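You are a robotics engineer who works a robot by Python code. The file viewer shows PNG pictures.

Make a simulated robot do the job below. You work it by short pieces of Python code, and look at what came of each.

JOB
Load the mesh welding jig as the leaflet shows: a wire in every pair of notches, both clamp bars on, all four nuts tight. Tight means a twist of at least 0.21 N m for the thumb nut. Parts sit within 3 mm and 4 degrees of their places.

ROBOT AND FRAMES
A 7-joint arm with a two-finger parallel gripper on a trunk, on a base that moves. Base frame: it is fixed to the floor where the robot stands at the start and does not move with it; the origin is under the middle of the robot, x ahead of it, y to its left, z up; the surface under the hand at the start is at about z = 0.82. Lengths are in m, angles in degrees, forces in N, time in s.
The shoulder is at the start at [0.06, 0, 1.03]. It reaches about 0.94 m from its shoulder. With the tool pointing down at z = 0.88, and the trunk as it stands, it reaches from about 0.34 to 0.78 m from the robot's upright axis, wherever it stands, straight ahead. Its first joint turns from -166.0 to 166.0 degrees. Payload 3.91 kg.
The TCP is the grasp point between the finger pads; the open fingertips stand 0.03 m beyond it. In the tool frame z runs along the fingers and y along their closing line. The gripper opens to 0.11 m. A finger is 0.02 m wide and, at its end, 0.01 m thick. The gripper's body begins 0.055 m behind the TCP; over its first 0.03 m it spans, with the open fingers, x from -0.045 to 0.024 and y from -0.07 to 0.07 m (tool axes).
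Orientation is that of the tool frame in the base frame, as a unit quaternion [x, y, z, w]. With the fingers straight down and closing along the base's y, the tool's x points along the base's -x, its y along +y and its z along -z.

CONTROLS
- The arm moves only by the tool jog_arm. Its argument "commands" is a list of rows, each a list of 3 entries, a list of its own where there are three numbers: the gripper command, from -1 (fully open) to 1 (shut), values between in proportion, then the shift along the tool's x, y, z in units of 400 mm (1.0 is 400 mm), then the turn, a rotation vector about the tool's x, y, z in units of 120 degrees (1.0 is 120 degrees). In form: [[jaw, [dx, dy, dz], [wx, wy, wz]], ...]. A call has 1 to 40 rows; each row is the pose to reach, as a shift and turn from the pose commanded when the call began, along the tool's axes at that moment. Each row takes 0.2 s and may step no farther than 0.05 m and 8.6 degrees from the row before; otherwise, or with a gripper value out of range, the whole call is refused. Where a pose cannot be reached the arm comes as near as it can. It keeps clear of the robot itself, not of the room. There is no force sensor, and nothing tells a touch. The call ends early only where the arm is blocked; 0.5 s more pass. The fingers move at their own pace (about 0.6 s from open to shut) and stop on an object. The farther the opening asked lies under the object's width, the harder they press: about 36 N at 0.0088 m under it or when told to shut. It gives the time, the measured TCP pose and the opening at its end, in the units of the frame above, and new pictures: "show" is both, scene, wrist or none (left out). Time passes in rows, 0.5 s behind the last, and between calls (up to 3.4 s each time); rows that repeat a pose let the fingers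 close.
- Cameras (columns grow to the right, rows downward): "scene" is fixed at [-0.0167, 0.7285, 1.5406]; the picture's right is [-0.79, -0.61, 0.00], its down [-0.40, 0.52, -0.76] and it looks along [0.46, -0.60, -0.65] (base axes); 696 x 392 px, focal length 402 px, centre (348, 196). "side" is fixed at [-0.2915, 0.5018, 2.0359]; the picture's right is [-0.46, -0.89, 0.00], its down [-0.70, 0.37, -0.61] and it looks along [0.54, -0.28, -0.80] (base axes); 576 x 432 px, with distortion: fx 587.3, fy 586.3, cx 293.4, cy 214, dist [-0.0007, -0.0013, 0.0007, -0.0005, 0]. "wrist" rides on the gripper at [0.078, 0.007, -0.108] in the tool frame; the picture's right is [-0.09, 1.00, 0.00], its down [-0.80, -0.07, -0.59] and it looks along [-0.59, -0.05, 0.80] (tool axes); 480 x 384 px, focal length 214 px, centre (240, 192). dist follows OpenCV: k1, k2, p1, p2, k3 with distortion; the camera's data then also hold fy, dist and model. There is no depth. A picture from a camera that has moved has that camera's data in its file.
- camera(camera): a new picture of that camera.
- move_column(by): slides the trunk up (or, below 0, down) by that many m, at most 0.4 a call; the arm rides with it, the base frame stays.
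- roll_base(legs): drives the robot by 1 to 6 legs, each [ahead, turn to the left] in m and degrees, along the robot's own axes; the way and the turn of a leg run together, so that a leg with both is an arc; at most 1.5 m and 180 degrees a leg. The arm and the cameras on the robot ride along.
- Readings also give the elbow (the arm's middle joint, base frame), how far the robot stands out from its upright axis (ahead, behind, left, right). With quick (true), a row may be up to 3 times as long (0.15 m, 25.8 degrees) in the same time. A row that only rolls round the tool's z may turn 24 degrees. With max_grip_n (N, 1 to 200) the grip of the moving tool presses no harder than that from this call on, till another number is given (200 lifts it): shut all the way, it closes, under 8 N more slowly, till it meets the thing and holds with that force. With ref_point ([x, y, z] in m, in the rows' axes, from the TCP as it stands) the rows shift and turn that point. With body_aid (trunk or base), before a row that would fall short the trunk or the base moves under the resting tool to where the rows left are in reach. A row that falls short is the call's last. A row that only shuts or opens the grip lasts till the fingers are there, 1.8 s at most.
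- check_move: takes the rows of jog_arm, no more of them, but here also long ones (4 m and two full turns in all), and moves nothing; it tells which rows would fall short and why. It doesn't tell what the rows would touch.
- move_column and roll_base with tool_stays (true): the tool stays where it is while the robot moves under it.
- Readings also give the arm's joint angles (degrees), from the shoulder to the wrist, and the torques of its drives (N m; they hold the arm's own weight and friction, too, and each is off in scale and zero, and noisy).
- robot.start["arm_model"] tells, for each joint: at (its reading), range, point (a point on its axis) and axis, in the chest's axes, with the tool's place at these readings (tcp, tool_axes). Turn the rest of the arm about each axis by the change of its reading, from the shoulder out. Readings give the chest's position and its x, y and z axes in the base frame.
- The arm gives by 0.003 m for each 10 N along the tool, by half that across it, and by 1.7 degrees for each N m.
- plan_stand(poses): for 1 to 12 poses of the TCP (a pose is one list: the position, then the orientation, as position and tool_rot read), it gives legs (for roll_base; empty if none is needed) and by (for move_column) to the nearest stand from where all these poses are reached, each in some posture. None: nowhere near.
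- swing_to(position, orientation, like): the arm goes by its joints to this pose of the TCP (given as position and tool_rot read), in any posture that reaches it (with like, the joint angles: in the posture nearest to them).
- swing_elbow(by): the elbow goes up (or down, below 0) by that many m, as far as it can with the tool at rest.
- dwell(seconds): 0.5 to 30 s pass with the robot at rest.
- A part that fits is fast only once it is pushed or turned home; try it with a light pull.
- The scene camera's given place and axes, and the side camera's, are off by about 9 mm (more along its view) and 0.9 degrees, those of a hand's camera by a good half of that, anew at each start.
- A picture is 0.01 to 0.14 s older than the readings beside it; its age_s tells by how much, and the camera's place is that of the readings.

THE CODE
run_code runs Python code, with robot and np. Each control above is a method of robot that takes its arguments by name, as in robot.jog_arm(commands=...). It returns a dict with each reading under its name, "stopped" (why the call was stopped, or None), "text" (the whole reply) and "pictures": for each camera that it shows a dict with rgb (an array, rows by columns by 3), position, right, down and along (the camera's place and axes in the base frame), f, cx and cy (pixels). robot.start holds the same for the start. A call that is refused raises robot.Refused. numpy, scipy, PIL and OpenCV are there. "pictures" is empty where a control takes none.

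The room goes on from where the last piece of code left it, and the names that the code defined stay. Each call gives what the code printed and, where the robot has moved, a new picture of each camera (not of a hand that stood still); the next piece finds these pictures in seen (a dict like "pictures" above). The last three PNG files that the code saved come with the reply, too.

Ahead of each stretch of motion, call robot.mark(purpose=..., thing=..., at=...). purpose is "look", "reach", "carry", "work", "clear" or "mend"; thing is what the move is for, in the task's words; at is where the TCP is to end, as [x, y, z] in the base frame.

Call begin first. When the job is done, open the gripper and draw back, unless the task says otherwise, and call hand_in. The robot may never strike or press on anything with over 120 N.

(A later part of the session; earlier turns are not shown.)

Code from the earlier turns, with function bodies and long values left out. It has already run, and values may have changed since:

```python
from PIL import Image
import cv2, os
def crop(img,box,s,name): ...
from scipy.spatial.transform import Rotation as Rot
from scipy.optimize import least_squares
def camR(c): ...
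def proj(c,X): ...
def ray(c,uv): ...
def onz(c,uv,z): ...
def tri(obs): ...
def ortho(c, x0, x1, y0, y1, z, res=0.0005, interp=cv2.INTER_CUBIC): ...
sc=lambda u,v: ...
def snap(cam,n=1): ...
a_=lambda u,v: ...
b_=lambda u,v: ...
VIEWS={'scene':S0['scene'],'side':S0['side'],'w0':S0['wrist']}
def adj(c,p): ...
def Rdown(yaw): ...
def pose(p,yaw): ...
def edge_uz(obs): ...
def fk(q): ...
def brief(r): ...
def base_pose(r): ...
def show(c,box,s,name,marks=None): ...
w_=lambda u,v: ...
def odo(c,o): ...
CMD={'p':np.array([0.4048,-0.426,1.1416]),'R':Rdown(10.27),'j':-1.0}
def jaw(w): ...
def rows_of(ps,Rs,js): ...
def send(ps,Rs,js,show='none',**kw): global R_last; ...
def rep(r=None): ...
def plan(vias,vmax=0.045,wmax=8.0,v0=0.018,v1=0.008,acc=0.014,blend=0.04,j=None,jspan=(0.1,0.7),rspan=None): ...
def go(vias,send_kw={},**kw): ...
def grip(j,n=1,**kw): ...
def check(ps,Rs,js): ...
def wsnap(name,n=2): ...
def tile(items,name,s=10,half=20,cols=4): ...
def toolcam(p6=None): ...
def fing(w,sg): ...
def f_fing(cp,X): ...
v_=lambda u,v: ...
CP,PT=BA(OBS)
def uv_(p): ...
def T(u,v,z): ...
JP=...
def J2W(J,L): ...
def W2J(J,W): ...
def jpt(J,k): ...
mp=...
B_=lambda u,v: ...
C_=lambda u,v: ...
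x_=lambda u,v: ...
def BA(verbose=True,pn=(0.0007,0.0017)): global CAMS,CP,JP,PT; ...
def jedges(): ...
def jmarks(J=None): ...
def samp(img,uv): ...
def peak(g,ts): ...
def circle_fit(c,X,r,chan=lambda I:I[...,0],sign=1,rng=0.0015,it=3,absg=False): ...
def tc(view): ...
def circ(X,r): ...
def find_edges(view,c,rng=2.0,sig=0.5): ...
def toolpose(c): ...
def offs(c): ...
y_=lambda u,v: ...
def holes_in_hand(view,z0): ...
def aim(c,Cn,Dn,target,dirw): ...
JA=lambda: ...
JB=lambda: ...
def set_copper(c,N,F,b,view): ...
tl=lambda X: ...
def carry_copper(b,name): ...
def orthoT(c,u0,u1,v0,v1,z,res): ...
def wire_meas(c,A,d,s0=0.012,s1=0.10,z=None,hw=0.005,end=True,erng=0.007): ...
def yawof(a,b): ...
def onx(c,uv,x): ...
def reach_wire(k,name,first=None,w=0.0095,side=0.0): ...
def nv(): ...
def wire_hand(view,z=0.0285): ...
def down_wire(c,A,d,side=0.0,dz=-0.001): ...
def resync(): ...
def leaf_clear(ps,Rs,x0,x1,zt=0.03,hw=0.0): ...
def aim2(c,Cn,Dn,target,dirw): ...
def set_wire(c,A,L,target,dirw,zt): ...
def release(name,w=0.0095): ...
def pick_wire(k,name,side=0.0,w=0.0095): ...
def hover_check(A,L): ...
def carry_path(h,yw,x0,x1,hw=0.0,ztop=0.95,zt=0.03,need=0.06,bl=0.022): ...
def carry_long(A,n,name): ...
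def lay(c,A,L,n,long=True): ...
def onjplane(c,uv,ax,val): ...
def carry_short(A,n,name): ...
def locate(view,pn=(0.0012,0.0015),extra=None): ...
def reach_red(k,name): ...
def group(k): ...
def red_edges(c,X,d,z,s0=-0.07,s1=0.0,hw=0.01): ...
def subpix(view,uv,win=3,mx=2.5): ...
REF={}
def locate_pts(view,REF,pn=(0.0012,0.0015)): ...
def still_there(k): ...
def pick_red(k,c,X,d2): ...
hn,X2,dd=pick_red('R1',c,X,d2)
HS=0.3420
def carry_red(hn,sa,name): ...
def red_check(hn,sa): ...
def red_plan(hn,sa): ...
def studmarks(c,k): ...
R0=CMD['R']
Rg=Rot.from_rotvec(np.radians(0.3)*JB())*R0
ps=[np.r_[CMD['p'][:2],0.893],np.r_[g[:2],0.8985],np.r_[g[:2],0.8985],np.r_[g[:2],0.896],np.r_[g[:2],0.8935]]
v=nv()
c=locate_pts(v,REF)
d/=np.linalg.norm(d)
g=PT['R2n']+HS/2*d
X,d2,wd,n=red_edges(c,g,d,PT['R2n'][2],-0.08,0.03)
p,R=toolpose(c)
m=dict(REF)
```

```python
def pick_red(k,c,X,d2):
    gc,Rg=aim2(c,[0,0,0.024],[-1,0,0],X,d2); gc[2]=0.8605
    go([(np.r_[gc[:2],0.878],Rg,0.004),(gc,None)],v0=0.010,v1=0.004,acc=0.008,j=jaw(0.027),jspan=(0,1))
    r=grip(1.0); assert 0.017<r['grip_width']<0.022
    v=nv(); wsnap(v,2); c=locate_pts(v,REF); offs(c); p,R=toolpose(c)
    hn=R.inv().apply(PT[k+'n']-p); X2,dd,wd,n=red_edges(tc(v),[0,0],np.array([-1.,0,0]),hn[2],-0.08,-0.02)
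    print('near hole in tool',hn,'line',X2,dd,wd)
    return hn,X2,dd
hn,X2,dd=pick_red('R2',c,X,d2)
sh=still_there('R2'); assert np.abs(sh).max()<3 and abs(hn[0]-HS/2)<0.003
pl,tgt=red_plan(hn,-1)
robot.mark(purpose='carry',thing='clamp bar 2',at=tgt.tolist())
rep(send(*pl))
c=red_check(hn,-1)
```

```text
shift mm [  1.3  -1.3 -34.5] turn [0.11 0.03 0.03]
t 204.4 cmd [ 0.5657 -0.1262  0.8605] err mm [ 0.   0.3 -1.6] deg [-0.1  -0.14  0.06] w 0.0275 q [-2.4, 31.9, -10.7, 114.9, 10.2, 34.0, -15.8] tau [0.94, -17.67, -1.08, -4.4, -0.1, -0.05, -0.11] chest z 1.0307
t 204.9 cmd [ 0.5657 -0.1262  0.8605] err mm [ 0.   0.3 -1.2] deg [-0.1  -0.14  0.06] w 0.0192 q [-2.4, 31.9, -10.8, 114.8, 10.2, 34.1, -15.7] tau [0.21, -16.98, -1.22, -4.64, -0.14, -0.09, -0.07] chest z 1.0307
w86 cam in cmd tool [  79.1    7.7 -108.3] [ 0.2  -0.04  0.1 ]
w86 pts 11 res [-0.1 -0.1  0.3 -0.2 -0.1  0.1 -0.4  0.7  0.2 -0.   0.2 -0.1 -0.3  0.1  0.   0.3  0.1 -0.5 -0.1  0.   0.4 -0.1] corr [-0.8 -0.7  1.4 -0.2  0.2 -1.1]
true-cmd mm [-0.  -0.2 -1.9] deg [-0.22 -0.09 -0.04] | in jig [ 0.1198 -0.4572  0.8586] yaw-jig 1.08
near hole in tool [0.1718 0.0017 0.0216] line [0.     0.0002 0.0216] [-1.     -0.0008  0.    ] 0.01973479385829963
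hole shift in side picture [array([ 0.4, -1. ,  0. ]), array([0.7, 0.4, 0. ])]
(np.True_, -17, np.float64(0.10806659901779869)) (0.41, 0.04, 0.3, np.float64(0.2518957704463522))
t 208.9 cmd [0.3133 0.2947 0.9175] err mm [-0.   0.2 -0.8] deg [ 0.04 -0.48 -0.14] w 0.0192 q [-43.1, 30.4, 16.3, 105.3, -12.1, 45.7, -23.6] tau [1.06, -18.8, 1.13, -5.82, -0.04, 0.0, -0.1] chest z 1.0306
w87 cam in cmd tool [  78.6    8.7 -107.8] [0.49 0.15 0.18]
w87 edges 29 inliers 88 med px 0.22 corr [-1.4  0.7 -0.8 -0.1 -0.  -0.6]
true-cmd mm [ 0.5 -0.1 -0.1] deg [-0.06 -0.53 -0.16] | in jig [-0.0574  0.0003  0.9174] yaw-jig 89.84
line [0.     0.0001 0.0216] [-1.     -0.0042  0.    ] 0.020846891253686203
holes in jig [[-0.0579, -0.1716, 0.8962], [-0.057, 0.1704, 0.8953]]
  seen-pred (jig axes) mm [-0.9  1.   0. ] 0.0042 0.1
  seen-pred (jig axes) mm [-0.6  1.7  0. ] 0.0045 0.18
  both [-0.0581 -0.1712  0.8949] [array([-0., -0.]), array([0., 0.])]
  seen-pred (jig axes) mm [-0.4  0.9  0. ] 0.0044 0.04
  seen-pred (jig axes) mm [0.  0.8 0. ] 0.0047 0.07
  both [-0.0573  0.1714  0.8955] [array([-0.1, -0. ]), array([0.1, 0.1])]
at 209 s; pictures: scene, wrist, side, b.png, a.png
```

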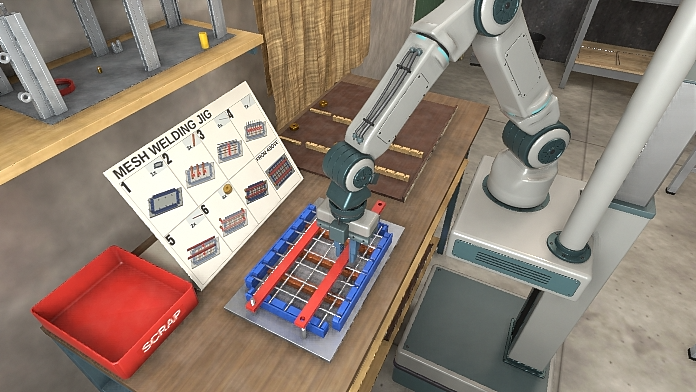

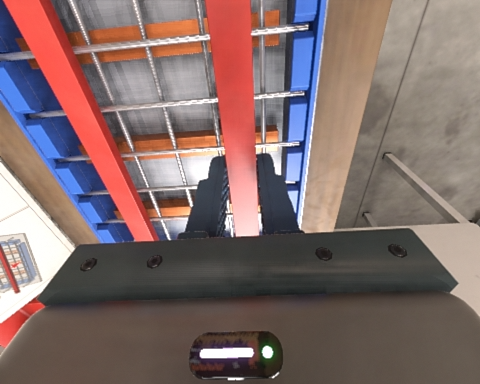

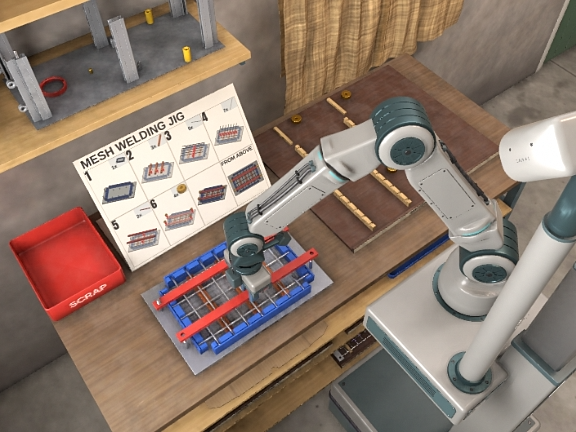

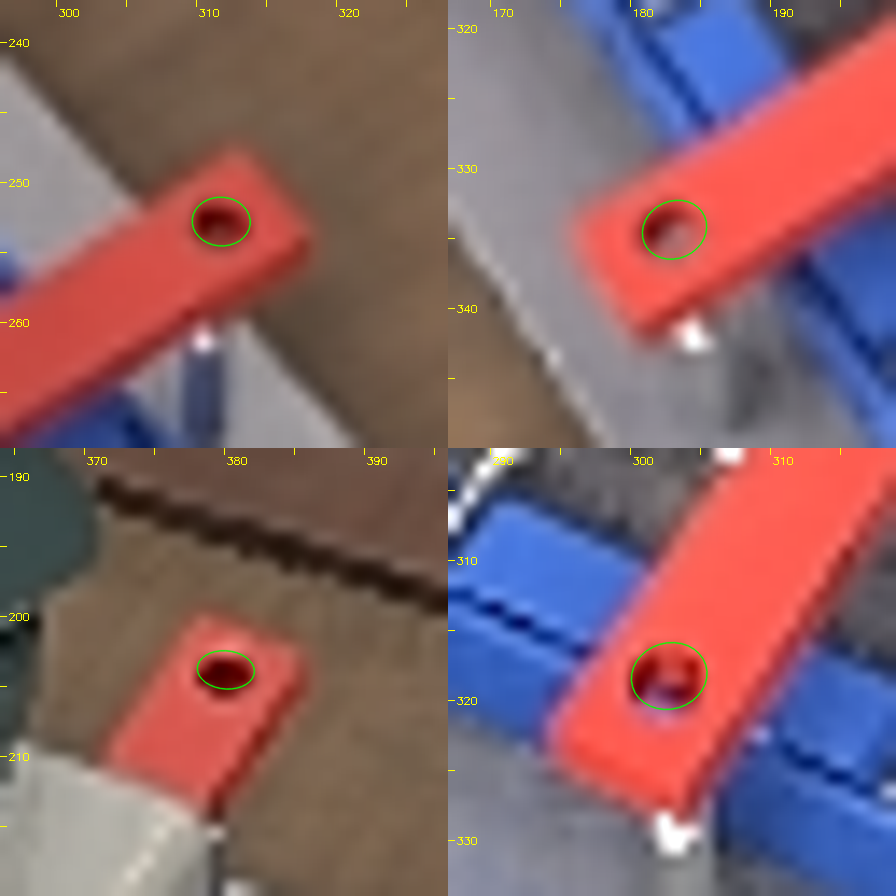

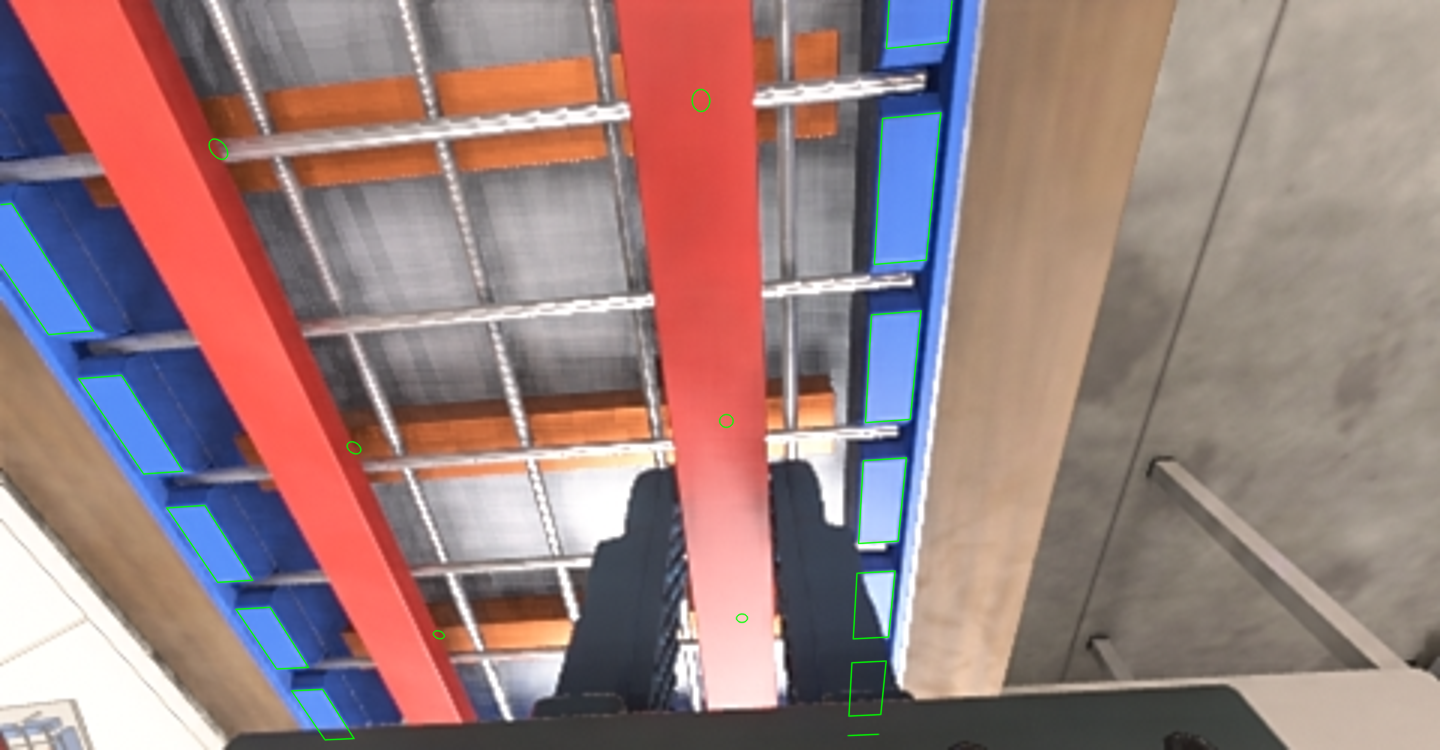

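```python
Cn=[hn[0]-HS/2-0.0007,0.0002,hn[2]]
gc,Rg=aim2(c,Cn,[-1,0,0],J2W(JP,[-JP['sa'],0,0.8755]),JB())
go([(np.r_[gc[:2],CMD['p'][2]-0.003],Rg,0.001),(gc,None)],v0=0.004,v1=0.004,vmax=0.007,wmax=4)
v=nv(); wsnap(v,1); c,E=locate(v); e,er=offs(c); assert e[2]<0.002
gc,Rg=aim2(c,Cn,[-1,0,0],J2W(JP,[-JP['sa'],0,0.8685]),JB())
rep(send([np.r_[gc[:2],CMD['p'][2]-0.001],np.r_[gc[:2],(CMD['p'][2]+gc[2])/2],gc],[Rg]*3,[1.0]*3))
v=nv(); wsnap(v,1); c,E=locate(v); e2,er=offs(c); zz=toolpose(c)[0][2]-hn[2]; print('bar top',zz)
if zz<0.8705:
    g=CMD['p'].copy(); g[2]=0.8648+hn[2]-0.0015
    go([(g,None)],v0=0.004,v1=0.003,vmax=0.004)
    c=red_check(hn,-1)
```

```text
shift mm [  0.6  -0.  -20.3] turn [0.06 0.53 0.16]
t 210.0 cmd [0.314  0.2947 0.8972] err mm [ 0.4  0.6 -0.7] deg [ 0.08 -0.36 -0.21] w 0.0192 q [-42.9, 32.7, 16.2, 105.7, -12.3, 43.3, -23.8] tau [0.41, -18.42, 1.22, -5.89, -0.1, -0.11, -0.04] chest z 1.0295
w88 cam in cmd tool [  77.6    7.4 -107.7] [0.38 0.12 0.27]
w88 edges 24 inliers 70 med px 0.24 corr [-0.6 -0.3 -0.6 -0.2 -0.9  0.1]
true-cmd mm [ 0.9  0.4 -0.9] deg [-0.04 -0.43 -0.31] | in jig [-0.0563  0.0005  0.8963] yaw-jig 89.85
shift mm [-0.4 -0.5 -6.2] turn [-0.02 -0.1   0.15]
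t 210.9 cmd [0.3135 0.2942 0.8911] err mm [ 2.2 -0.  -1.4] deg [ 0.02 -0.18 -0.04] w 0.0192 q [-42.9, 33.2, 16.1, 106.0, -12.6, 42.6, -23.9] tau [0.6, -18.94, 1.15, -5.9, -0.16, -0.01, -0.13] chest z 1.0295
w89 cam in cmd tool [  76.9    7.  -107. ] [0.27 0.19 0.06]
w89 edges 21 inliers 65 med px 0.22 corr [-1.  -0.6 -1.7 -0.3 -1.3 -0.1]
true-cmd mm [ 1.2  0.1 -0.9] deg [-0.12 -0.36 -0.1 ] | in jig [-0.0566 -0.0002  0.8901] yaw-jig 90.21
bar top 0.8684981209875127
t 211.6 cmd [0.3135 0.2942 0.8849] err mm [0.2 1.5 1.8] deg [ 0.03 -0.34 -0.04] w 0.0192 q [-43.1, 33.7, 15.9, 106.1, -12.9, 42.0, -23.6] tau [-0.07, -16.75, 1.08, -4.11, -0.04, 0.01, -0.08] chest z 1.0296
w90 cam in cmd tool [  78.1    7.5 -110.4] [0.52 0.16 0.06]
w90 edges 22 inliers 63 med px 0.2 corr [-0.5 -0.1  0.1 -0.1 -0.9  0.8]
true-cmd mm [0.8 0.4 1.2] deg [-0.07 -0.55 -0.13] | in jig [-0.057   0.0001  0.8862] yaw-jig 90.18
line [ 0.     -0.      0.0216] [-1.     -0.0029  0.    ] 0.019521633594944403
holes in jig [[-0.0566, -0.1717, 0.8647], [-0.0577, 0.1703, 0.8644]]
  seen-pred (jig axes) mm [-1.   2.4  0. ] 0.0057 0.14
  seen-pred (jig axes) mm [ 0.5 -1.6  0. ] 0.0051 0.25
  both [-0.059  -0.1675  0.8699] [array([-0.2, -0.4]), array([0.3, 0.3])]
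  seen-pred (jig axes) mm [1.2 0.3 0. ] 0.0049 0.18
  seen-pred (jig axes) mm [-0.  1.  0.] 0.0056 0.26
  both [-0.057   0.1709  0.8642] [array([-0. ,  0.3]), array([-0.2, -0.2])]
at 212 s; pictures: scene, wrist, side, b.png, a.png
```

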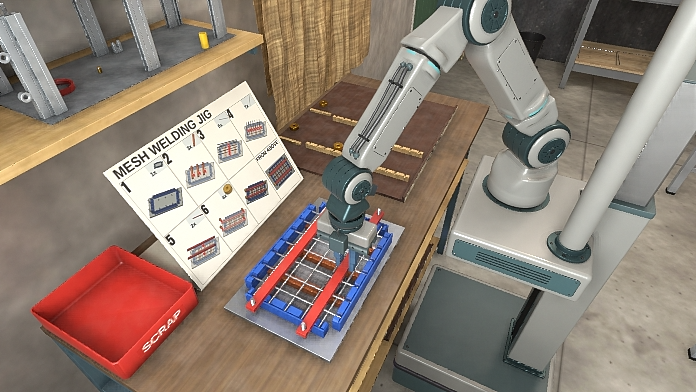

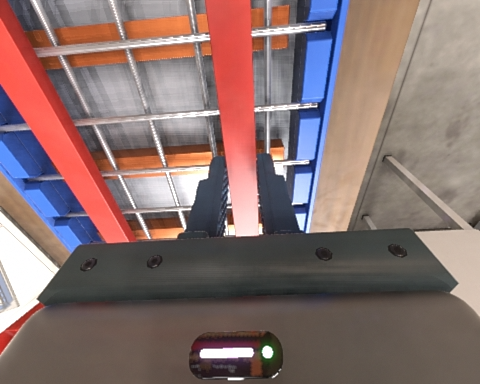

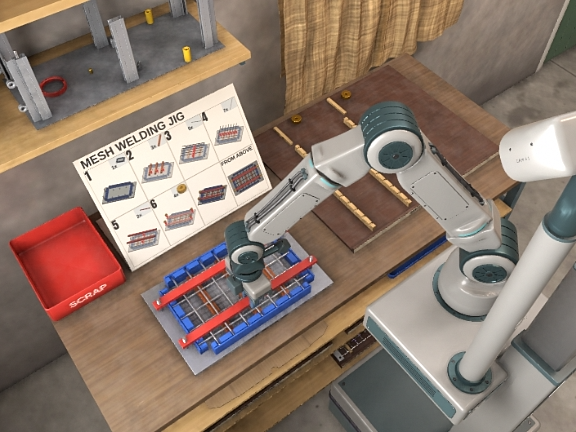

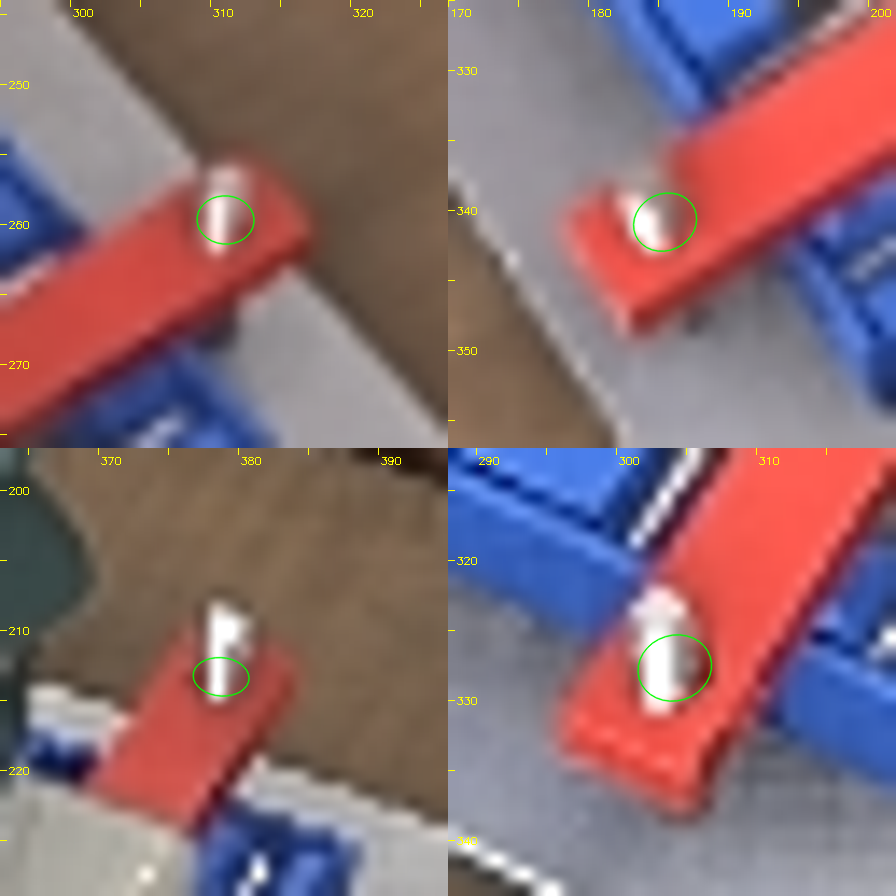

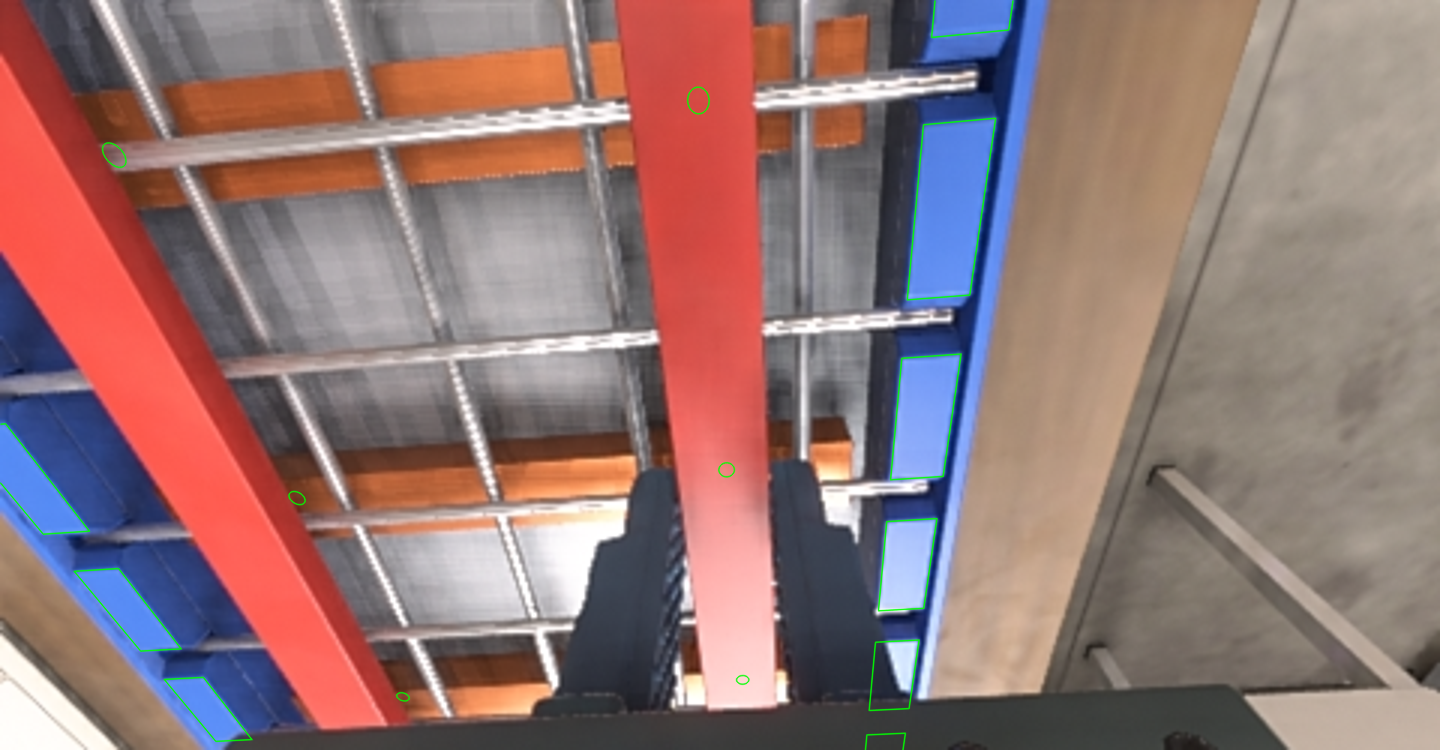

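```python
def nut_marks(c,X,z):
    return [proj(c,circ([X[0],X[1],zz],r)) for zz,r in z]
its=[]
for v,k in (('w13','N1'),('w9','N1'),('w25','N1'),('w79','N2')):
    c_=CAMS.get(v) or adj(VIEWS[v],CP['wrist']); X=PT[k]
    its+=[(c_,proj(c_,X),None),(c_,proj(c_,X),nut_marks(c_,X,[(X[2],0.015),(X[2]-0.008,0.015),(0.828,0.008)]))]
tile(its,'a.png',s=5,half=46,cols=4)
show(CAMS['scene'],(280,112,410,160),12,'b.png')
show(VIEWS['w80'],(0,135,110,255),9,'c.png')
print('bin corner',uv_(tri([(CAMS['scene'],np.array([197.,284])),(CAMS['side'],np.array([124.,268]))])[0]),'s3',uv_(J2W(JP,jpt(JP,mp['s3']))))
print({k:PT[k] for k in ('N1','N2','N3','N4')})
```

```text
bin corner [0.5931 0.4276 0.8797] s3 [0.4755 0.4056 0.878 ]
{'N1': array([ 0.5178, -0.2176,  0.8434]), 'N2': array([ 0.6189, -0.0701,  0.8434]), 'N3': array([ 0.8003, -0.0708,  0.8434]), 'N4': array([ 0.8256, -0.2518,  0.8434])}
at 212 s; pictures: a.png, b.png, c.png
```

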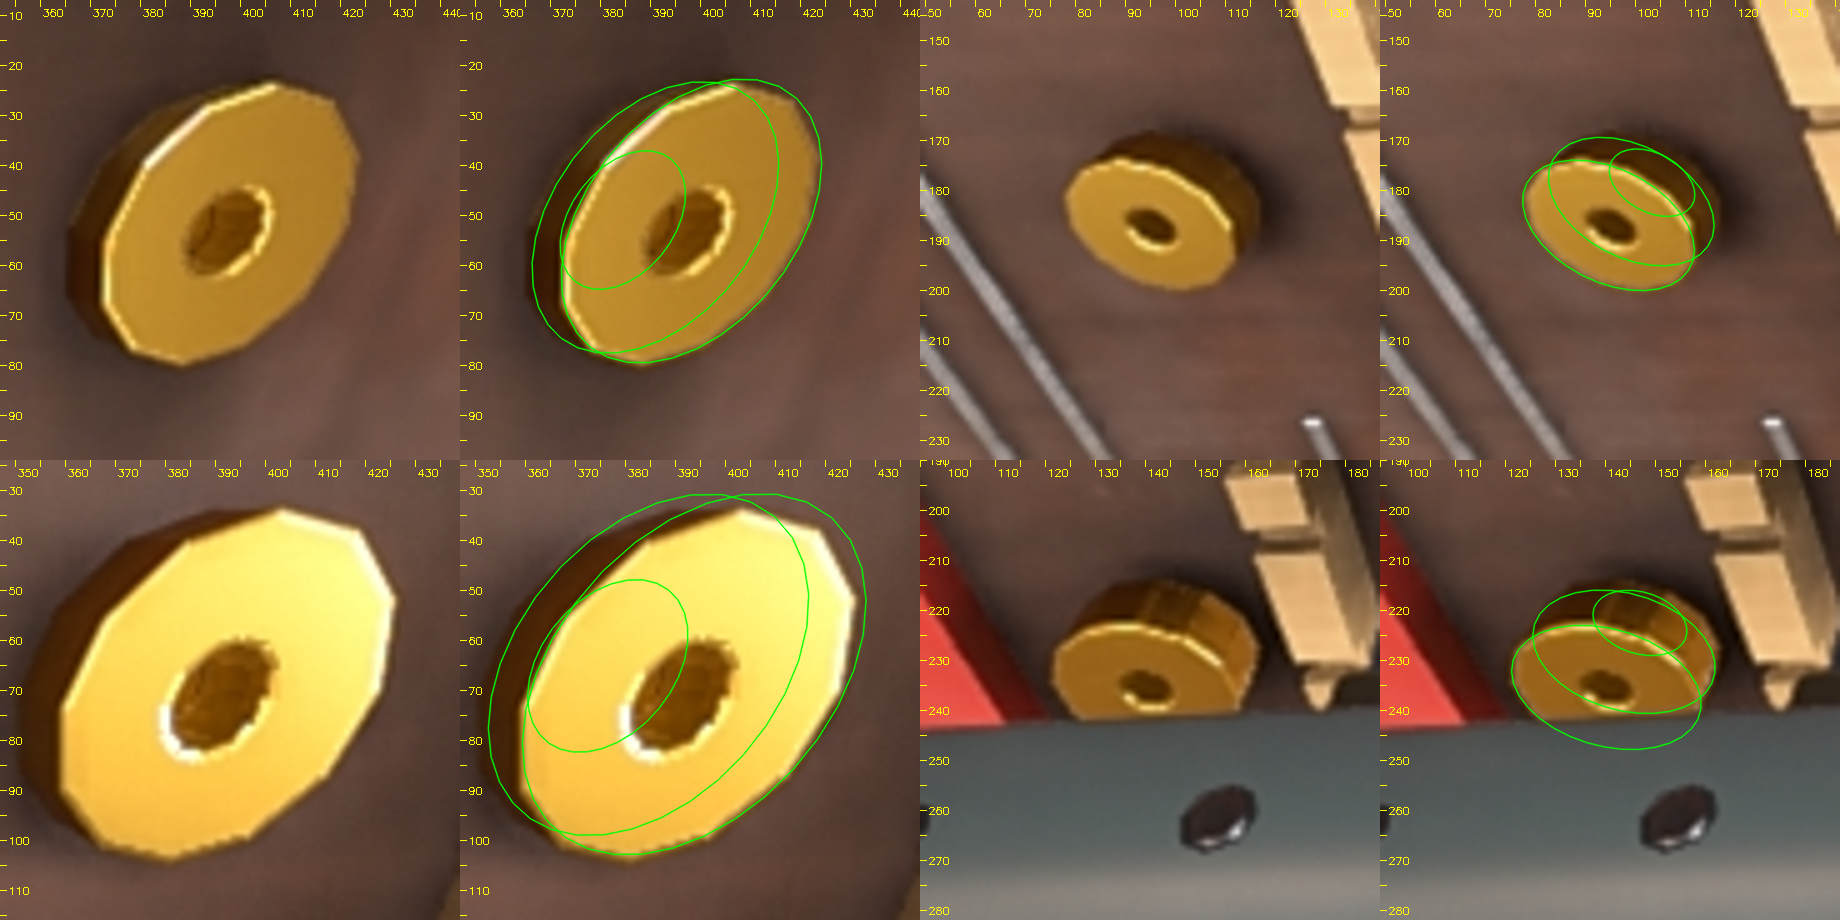

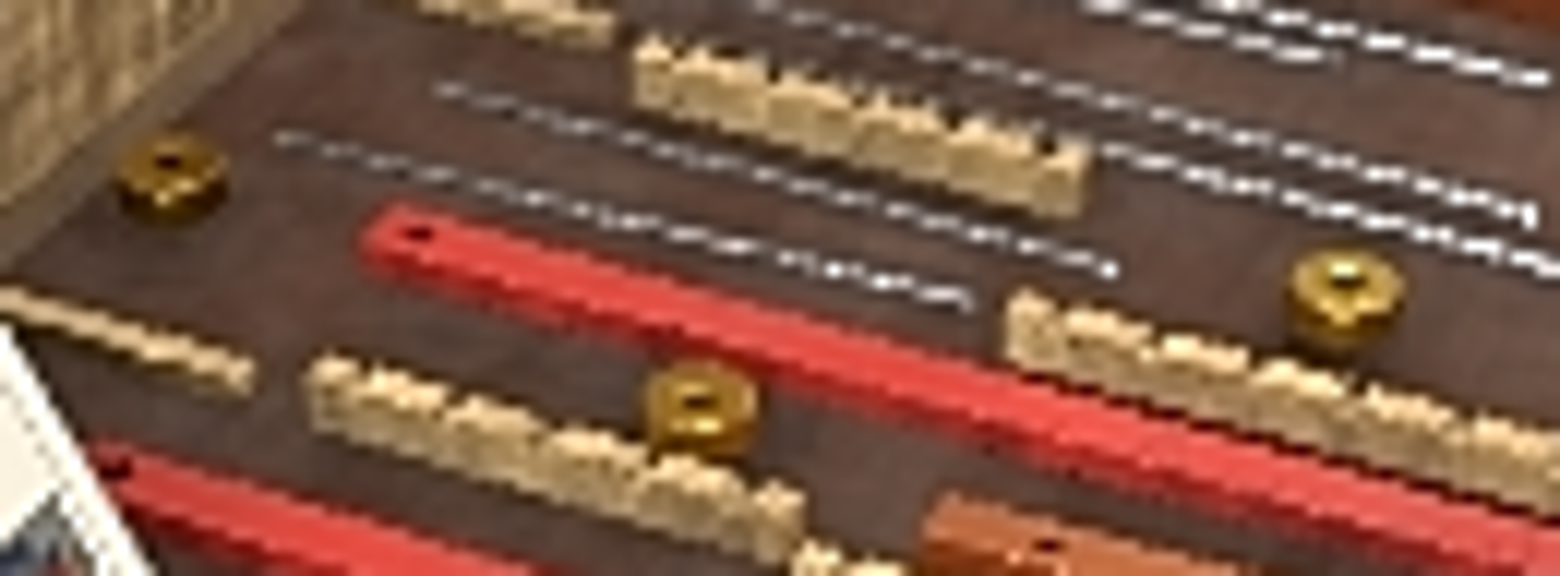

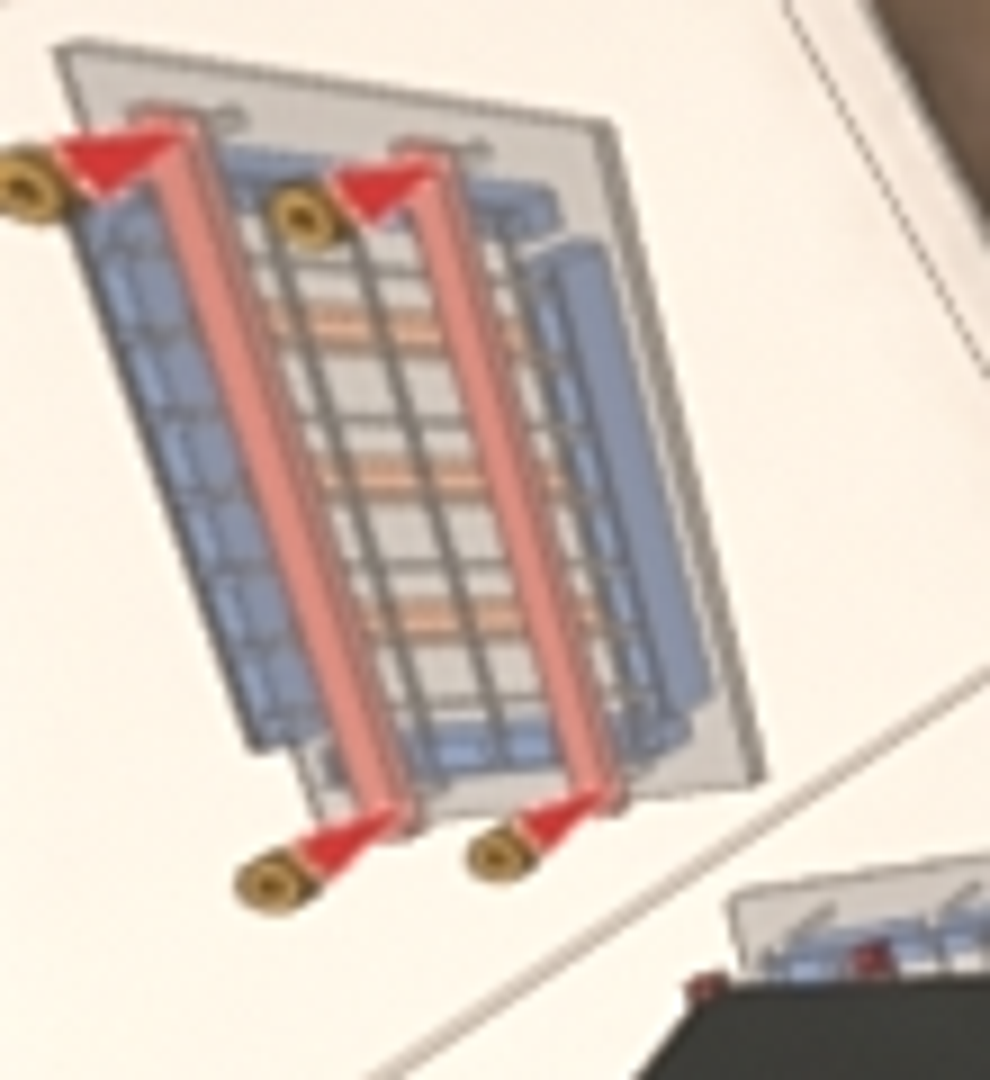

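```python
ZN=0.8434
def nut_fit(c,X,ang=None,fitz=False):
    """twelve-sided top outline + hole of a nut near X (level). returns centre, corner angle (deg), radius"""
    I=c['rgb'].astype(float); img=I[...,0]+I[...,1]-1.5*I[...,2]; X=np.array(X,float)
    fin=cv2.dilate((I[...,2]>I[...,0]*1.05).astype(np.uint8),np.ones((3,3)))>0
    for rng in (0.003,0.0015):
        pts_=[]
        for a in np.linspace(0,2*np.pi,120,endpoint=False):
            d=np.array([np.cos(a),np.sin(a),0]); ts=np.linspace(0.0147-rng,0.0147+rng,41); uv=proj(c,X+np.outer(ts,d))
            if uv.min()<1 or uv[:,1].max()>228 or uv[:,0].max()>479: continue
            u0=proj(c,X+0.0125*d)
            if fin[int(u0[1]),int(u0[0])]: continue
            t,g=peak(-np.gradient(samp(img,uv)),ts)
            if t is not None and g>2: pts_.append((X+t*d)[:2])
        pts_=np.array(pts_)
        def res(x):
            q=pts_-x[:2]; a=(np.arctan2(q[:,1],q[:,0])-x[3])%(np.pi/6)-np.pi/12
            return (np.linalg.norm(q,axis=1)*np.cos(a)-x[2]*np.cos(np.pi/12))/0.00015
        s=min((least_squares(res,[X[0],X[1],0.015,a0],loss='cauchy',x_scale=[1e-3,1e-3,1e-3,0.1]) for a0 in (0,0.175,0.35)),key=lambda s:s.cost)
        X[:2]=s.x[:2]
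    return X,np.degrees(s.x[3])%30,s.x[2],len(pts_),np.median(np.abs(s.fun))*0.15
for v in ('w13','w9'): print(v,nut_fit(CAMS[v],PT['N1']))
print('w78',nut_fit(CAMS['w78'],PT['N2']))
def reach_nut(k,yaw,name,via=None):
    g=PT[k]; robot.mark(purpose='reach',thing=name,at=[g[0],g[1],0.865]); h=np.array([g[0],g[1],0.895])
    go([(np.r_[CMD['p'][:2],0.955],CMD['R'],0.035)]+(via or [])+[(h+[0,0,0.05],Rdown(yaw),0.04),(h,None)],j=jaw(0.041),jspan=(0.3,1))
release('clamp bar 2',w=0.03)
reach_nut('N1',114,'thumb nut 1')
v=nv(); c=wsnap(v,2); X,an,rr,n,q=nut_fit(c,PT['N1']); print(X,an,rr,n,q)
def gon(X,an,r): t=np.radians(an+30*np.arange(13)); return X+r*np.c_[np.cos(t),np.sin(t),0*t]
show(c,(140,60,340,250),5,'a.png',{'_':gon(X,an,rr),'_c':X})
```

```text
w13 (array([ 0.5175, -0.2179,  0.8434]), np.float64(8.569192835059496), np.float64(0.015019355995926631), 120, np.float64(0.0507140659195271))
w9 (array([ 0.5174, -0.2171,  0.8434]), np.float64(8.075510190520351), np.float64(0.015150334987419928), 120, np.float64(0.1747208643217814))
w78 (array([ 0.6182, -0.0703,  0.8434]), np.float64(28.785029935980898), np.float64(0.015284271313500138), 116, np.float64(0.1520359028184121))
t 212.3 cmd [0.3135 0.2942 0.8849] err mm [-0.3  1.5  1.4] deg [ 0.03 -0.34 -0.04] w 0.03 q [-43.3, 33.7, 15.8, 106.1, -13.0, 41.9, -23.4] tau [1.24, -16.31, 1.23, -4.07, -0.03, -0.09, -0.13] chest z 1.0295
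t 216.1 cmd [ 0.5178 -0.2176  0.895 ] err mm [-0.9 -0.9 -1.1] deg [ 0.22  0.13 -0.33] w 0.0416 q [20.4, 22.6, 1.7, 122.7, -0.8, 34.8, -121.7] tau [0.22, -14.84, -0.22, -4.89, -0.16, -0.14, -0.07] chest z 1.0292
w91 cam in cmd tool [  79.5    9.3 -106.9] [ 0.15 -0.11  0.24]
[ 0.5179 -0.2186  0.8434] 8.539695493351175 0.014968716979596704 117 0.21706680087184815
at 216 s; pictures: scene, wrist, side, a.png
```

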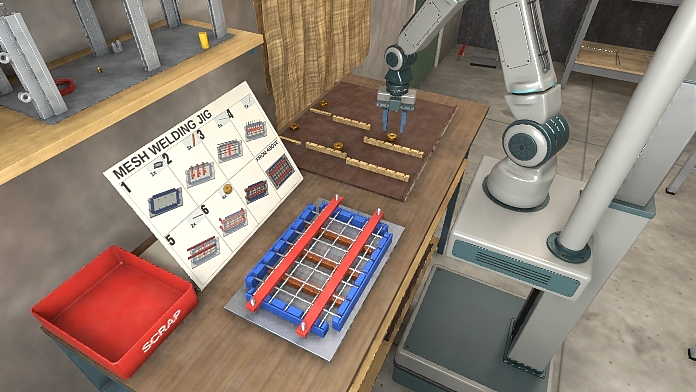

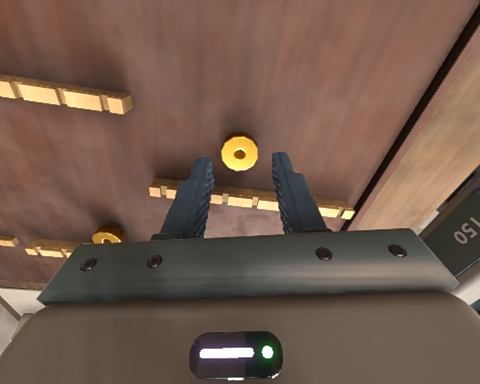

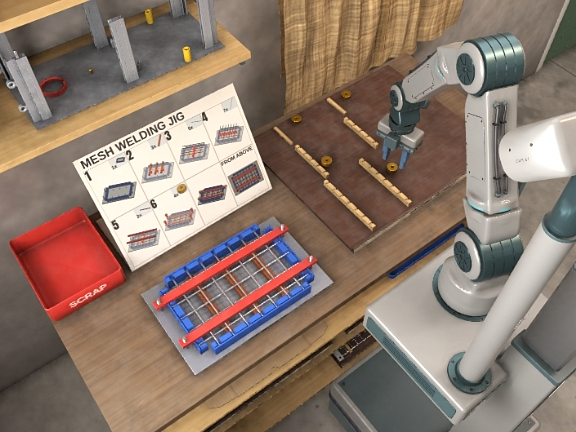

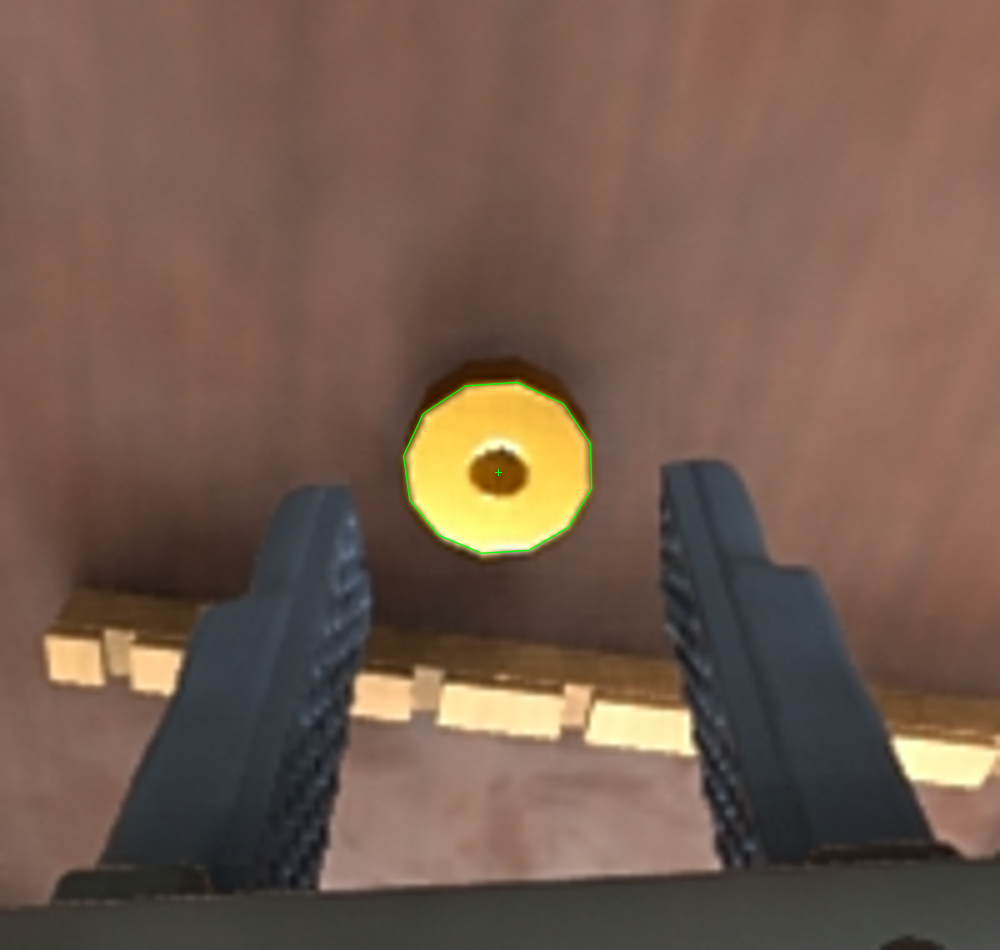

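```python
import inspect
show(c,(120,20,400,240),3.5,'a.png',{'g':gon(X,an,0.015)})
s=adj(snap('scene',1),CP['scene']); Image.fromarray(s['rgb']).resize((1392,784),Image.BICUBIC).save('b.png')
s=adj(snap('side',1),CP['side']); Image.fromarray(s['rgb']).resize((1152,864),Image.BICUBIC).save('c.png')
print(X,an,toolpose(c)[0])
```

```text
[ 0.5179 -0.2186  0.8434] 8.539695493351175 [ 0.5161 -0.219   0.8933]
at 216 s; pictures: a.png, b.png, c.png
```

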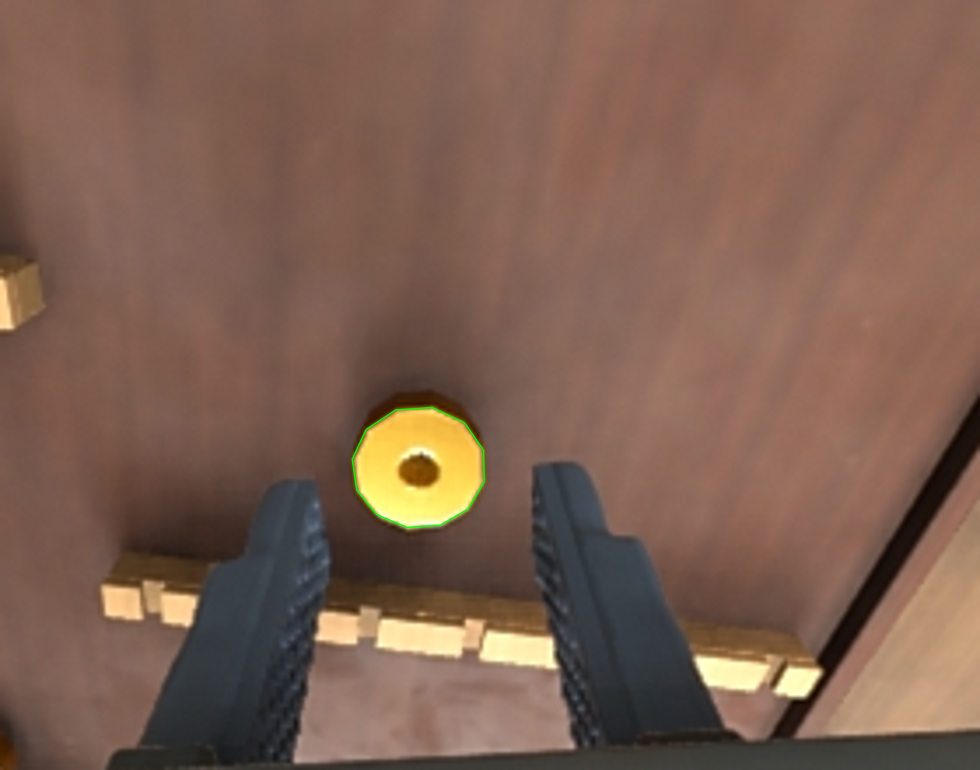

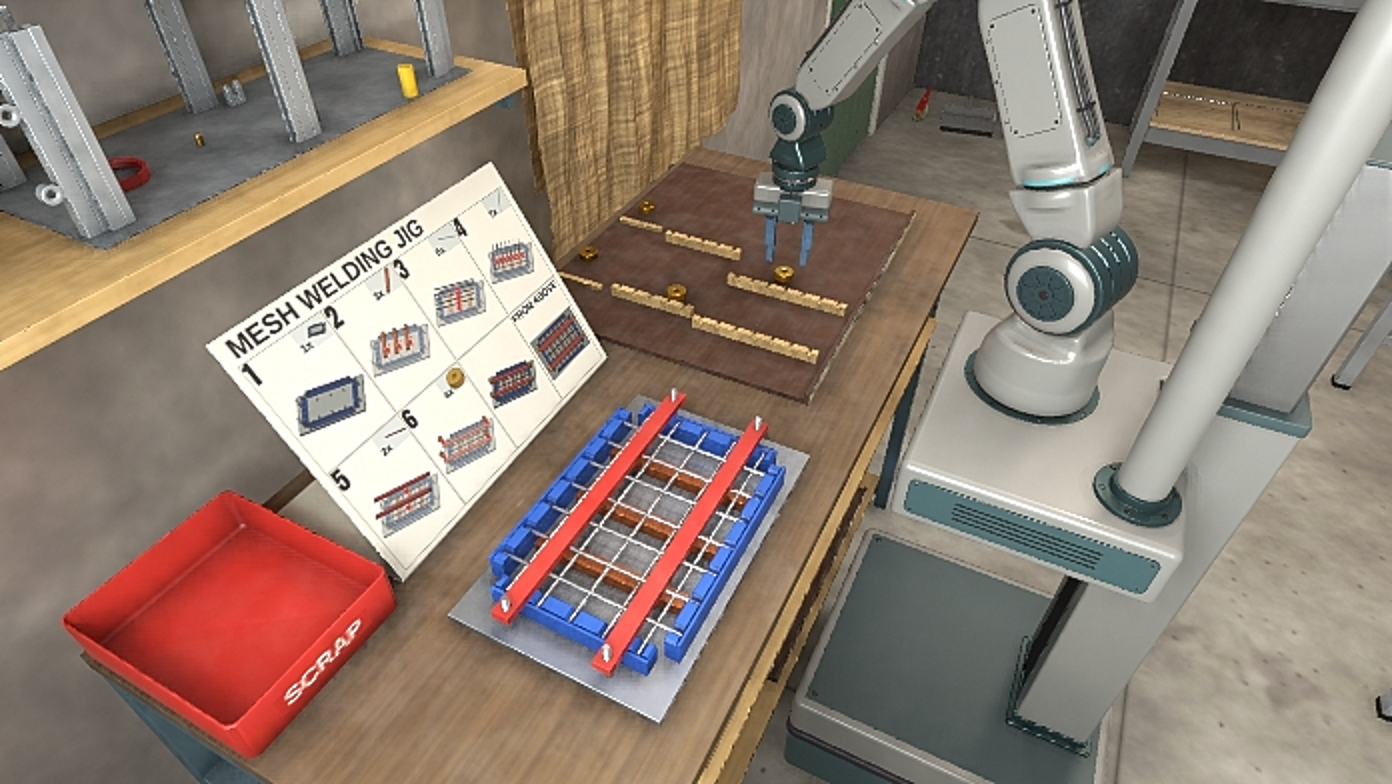

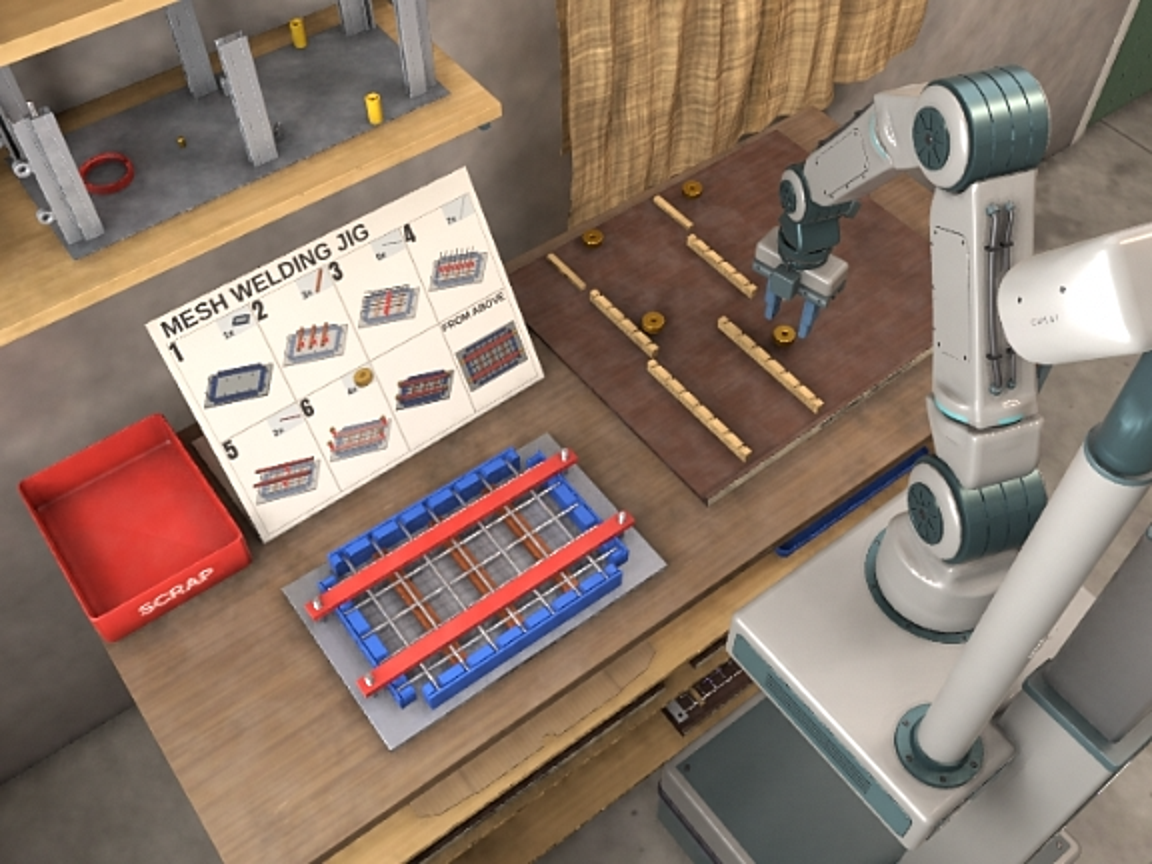

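```python
def dirv(y): return np.array([np.cos(np.radians(y)),np.sin(np.radians(y)),0])
p,R=aim2(c,[0,0,0.0215],[-1,0,0],X,dirv(113.5)); print(p)
p[2]=min(max(p[2],0.8645),0.866)
go([(p,R)])
v=nv(); c=wsnap(v); t=tc(v)
Xn,a_,r_,n_,q_=nut_fit(t,[0,0,0.0215]); print(Xn,a_,r_,n_,q_)
show(t,(170,90,330,230),6,'a.png',{'g':gon(Xn,a_,r_)})
```

```text
shift mm [  1.8   0.4 -28.3] turn [-0.16  0.09 -0.26]
[ 0.5195 -0.2172  0.8667]
t 216.9 cmd [ 0.5195 -0.2172  0.866 ] err mm [-1.2 -0.3 -1.4] deg [ 0.38  0.04 -0.07] w 0.0416 q [20.2, 26.4, 1.8, 123.2, -1.2, 30.5, -121.2] tau [1.11, -15.76, 0.02, -4.15, -0.08, -0.15, -0.15] chest z 1.0292
w92 cam in cmd tool [  78.9   10.1 -107.2] [ 0.34 -0.17 -0.02]
[0.0002 0.0002 0.0215] 16.50370746752665 0.015039655098304457 120 0.16811539940511308
at 217 s; pictures: scene, wrist, side, a.png
```

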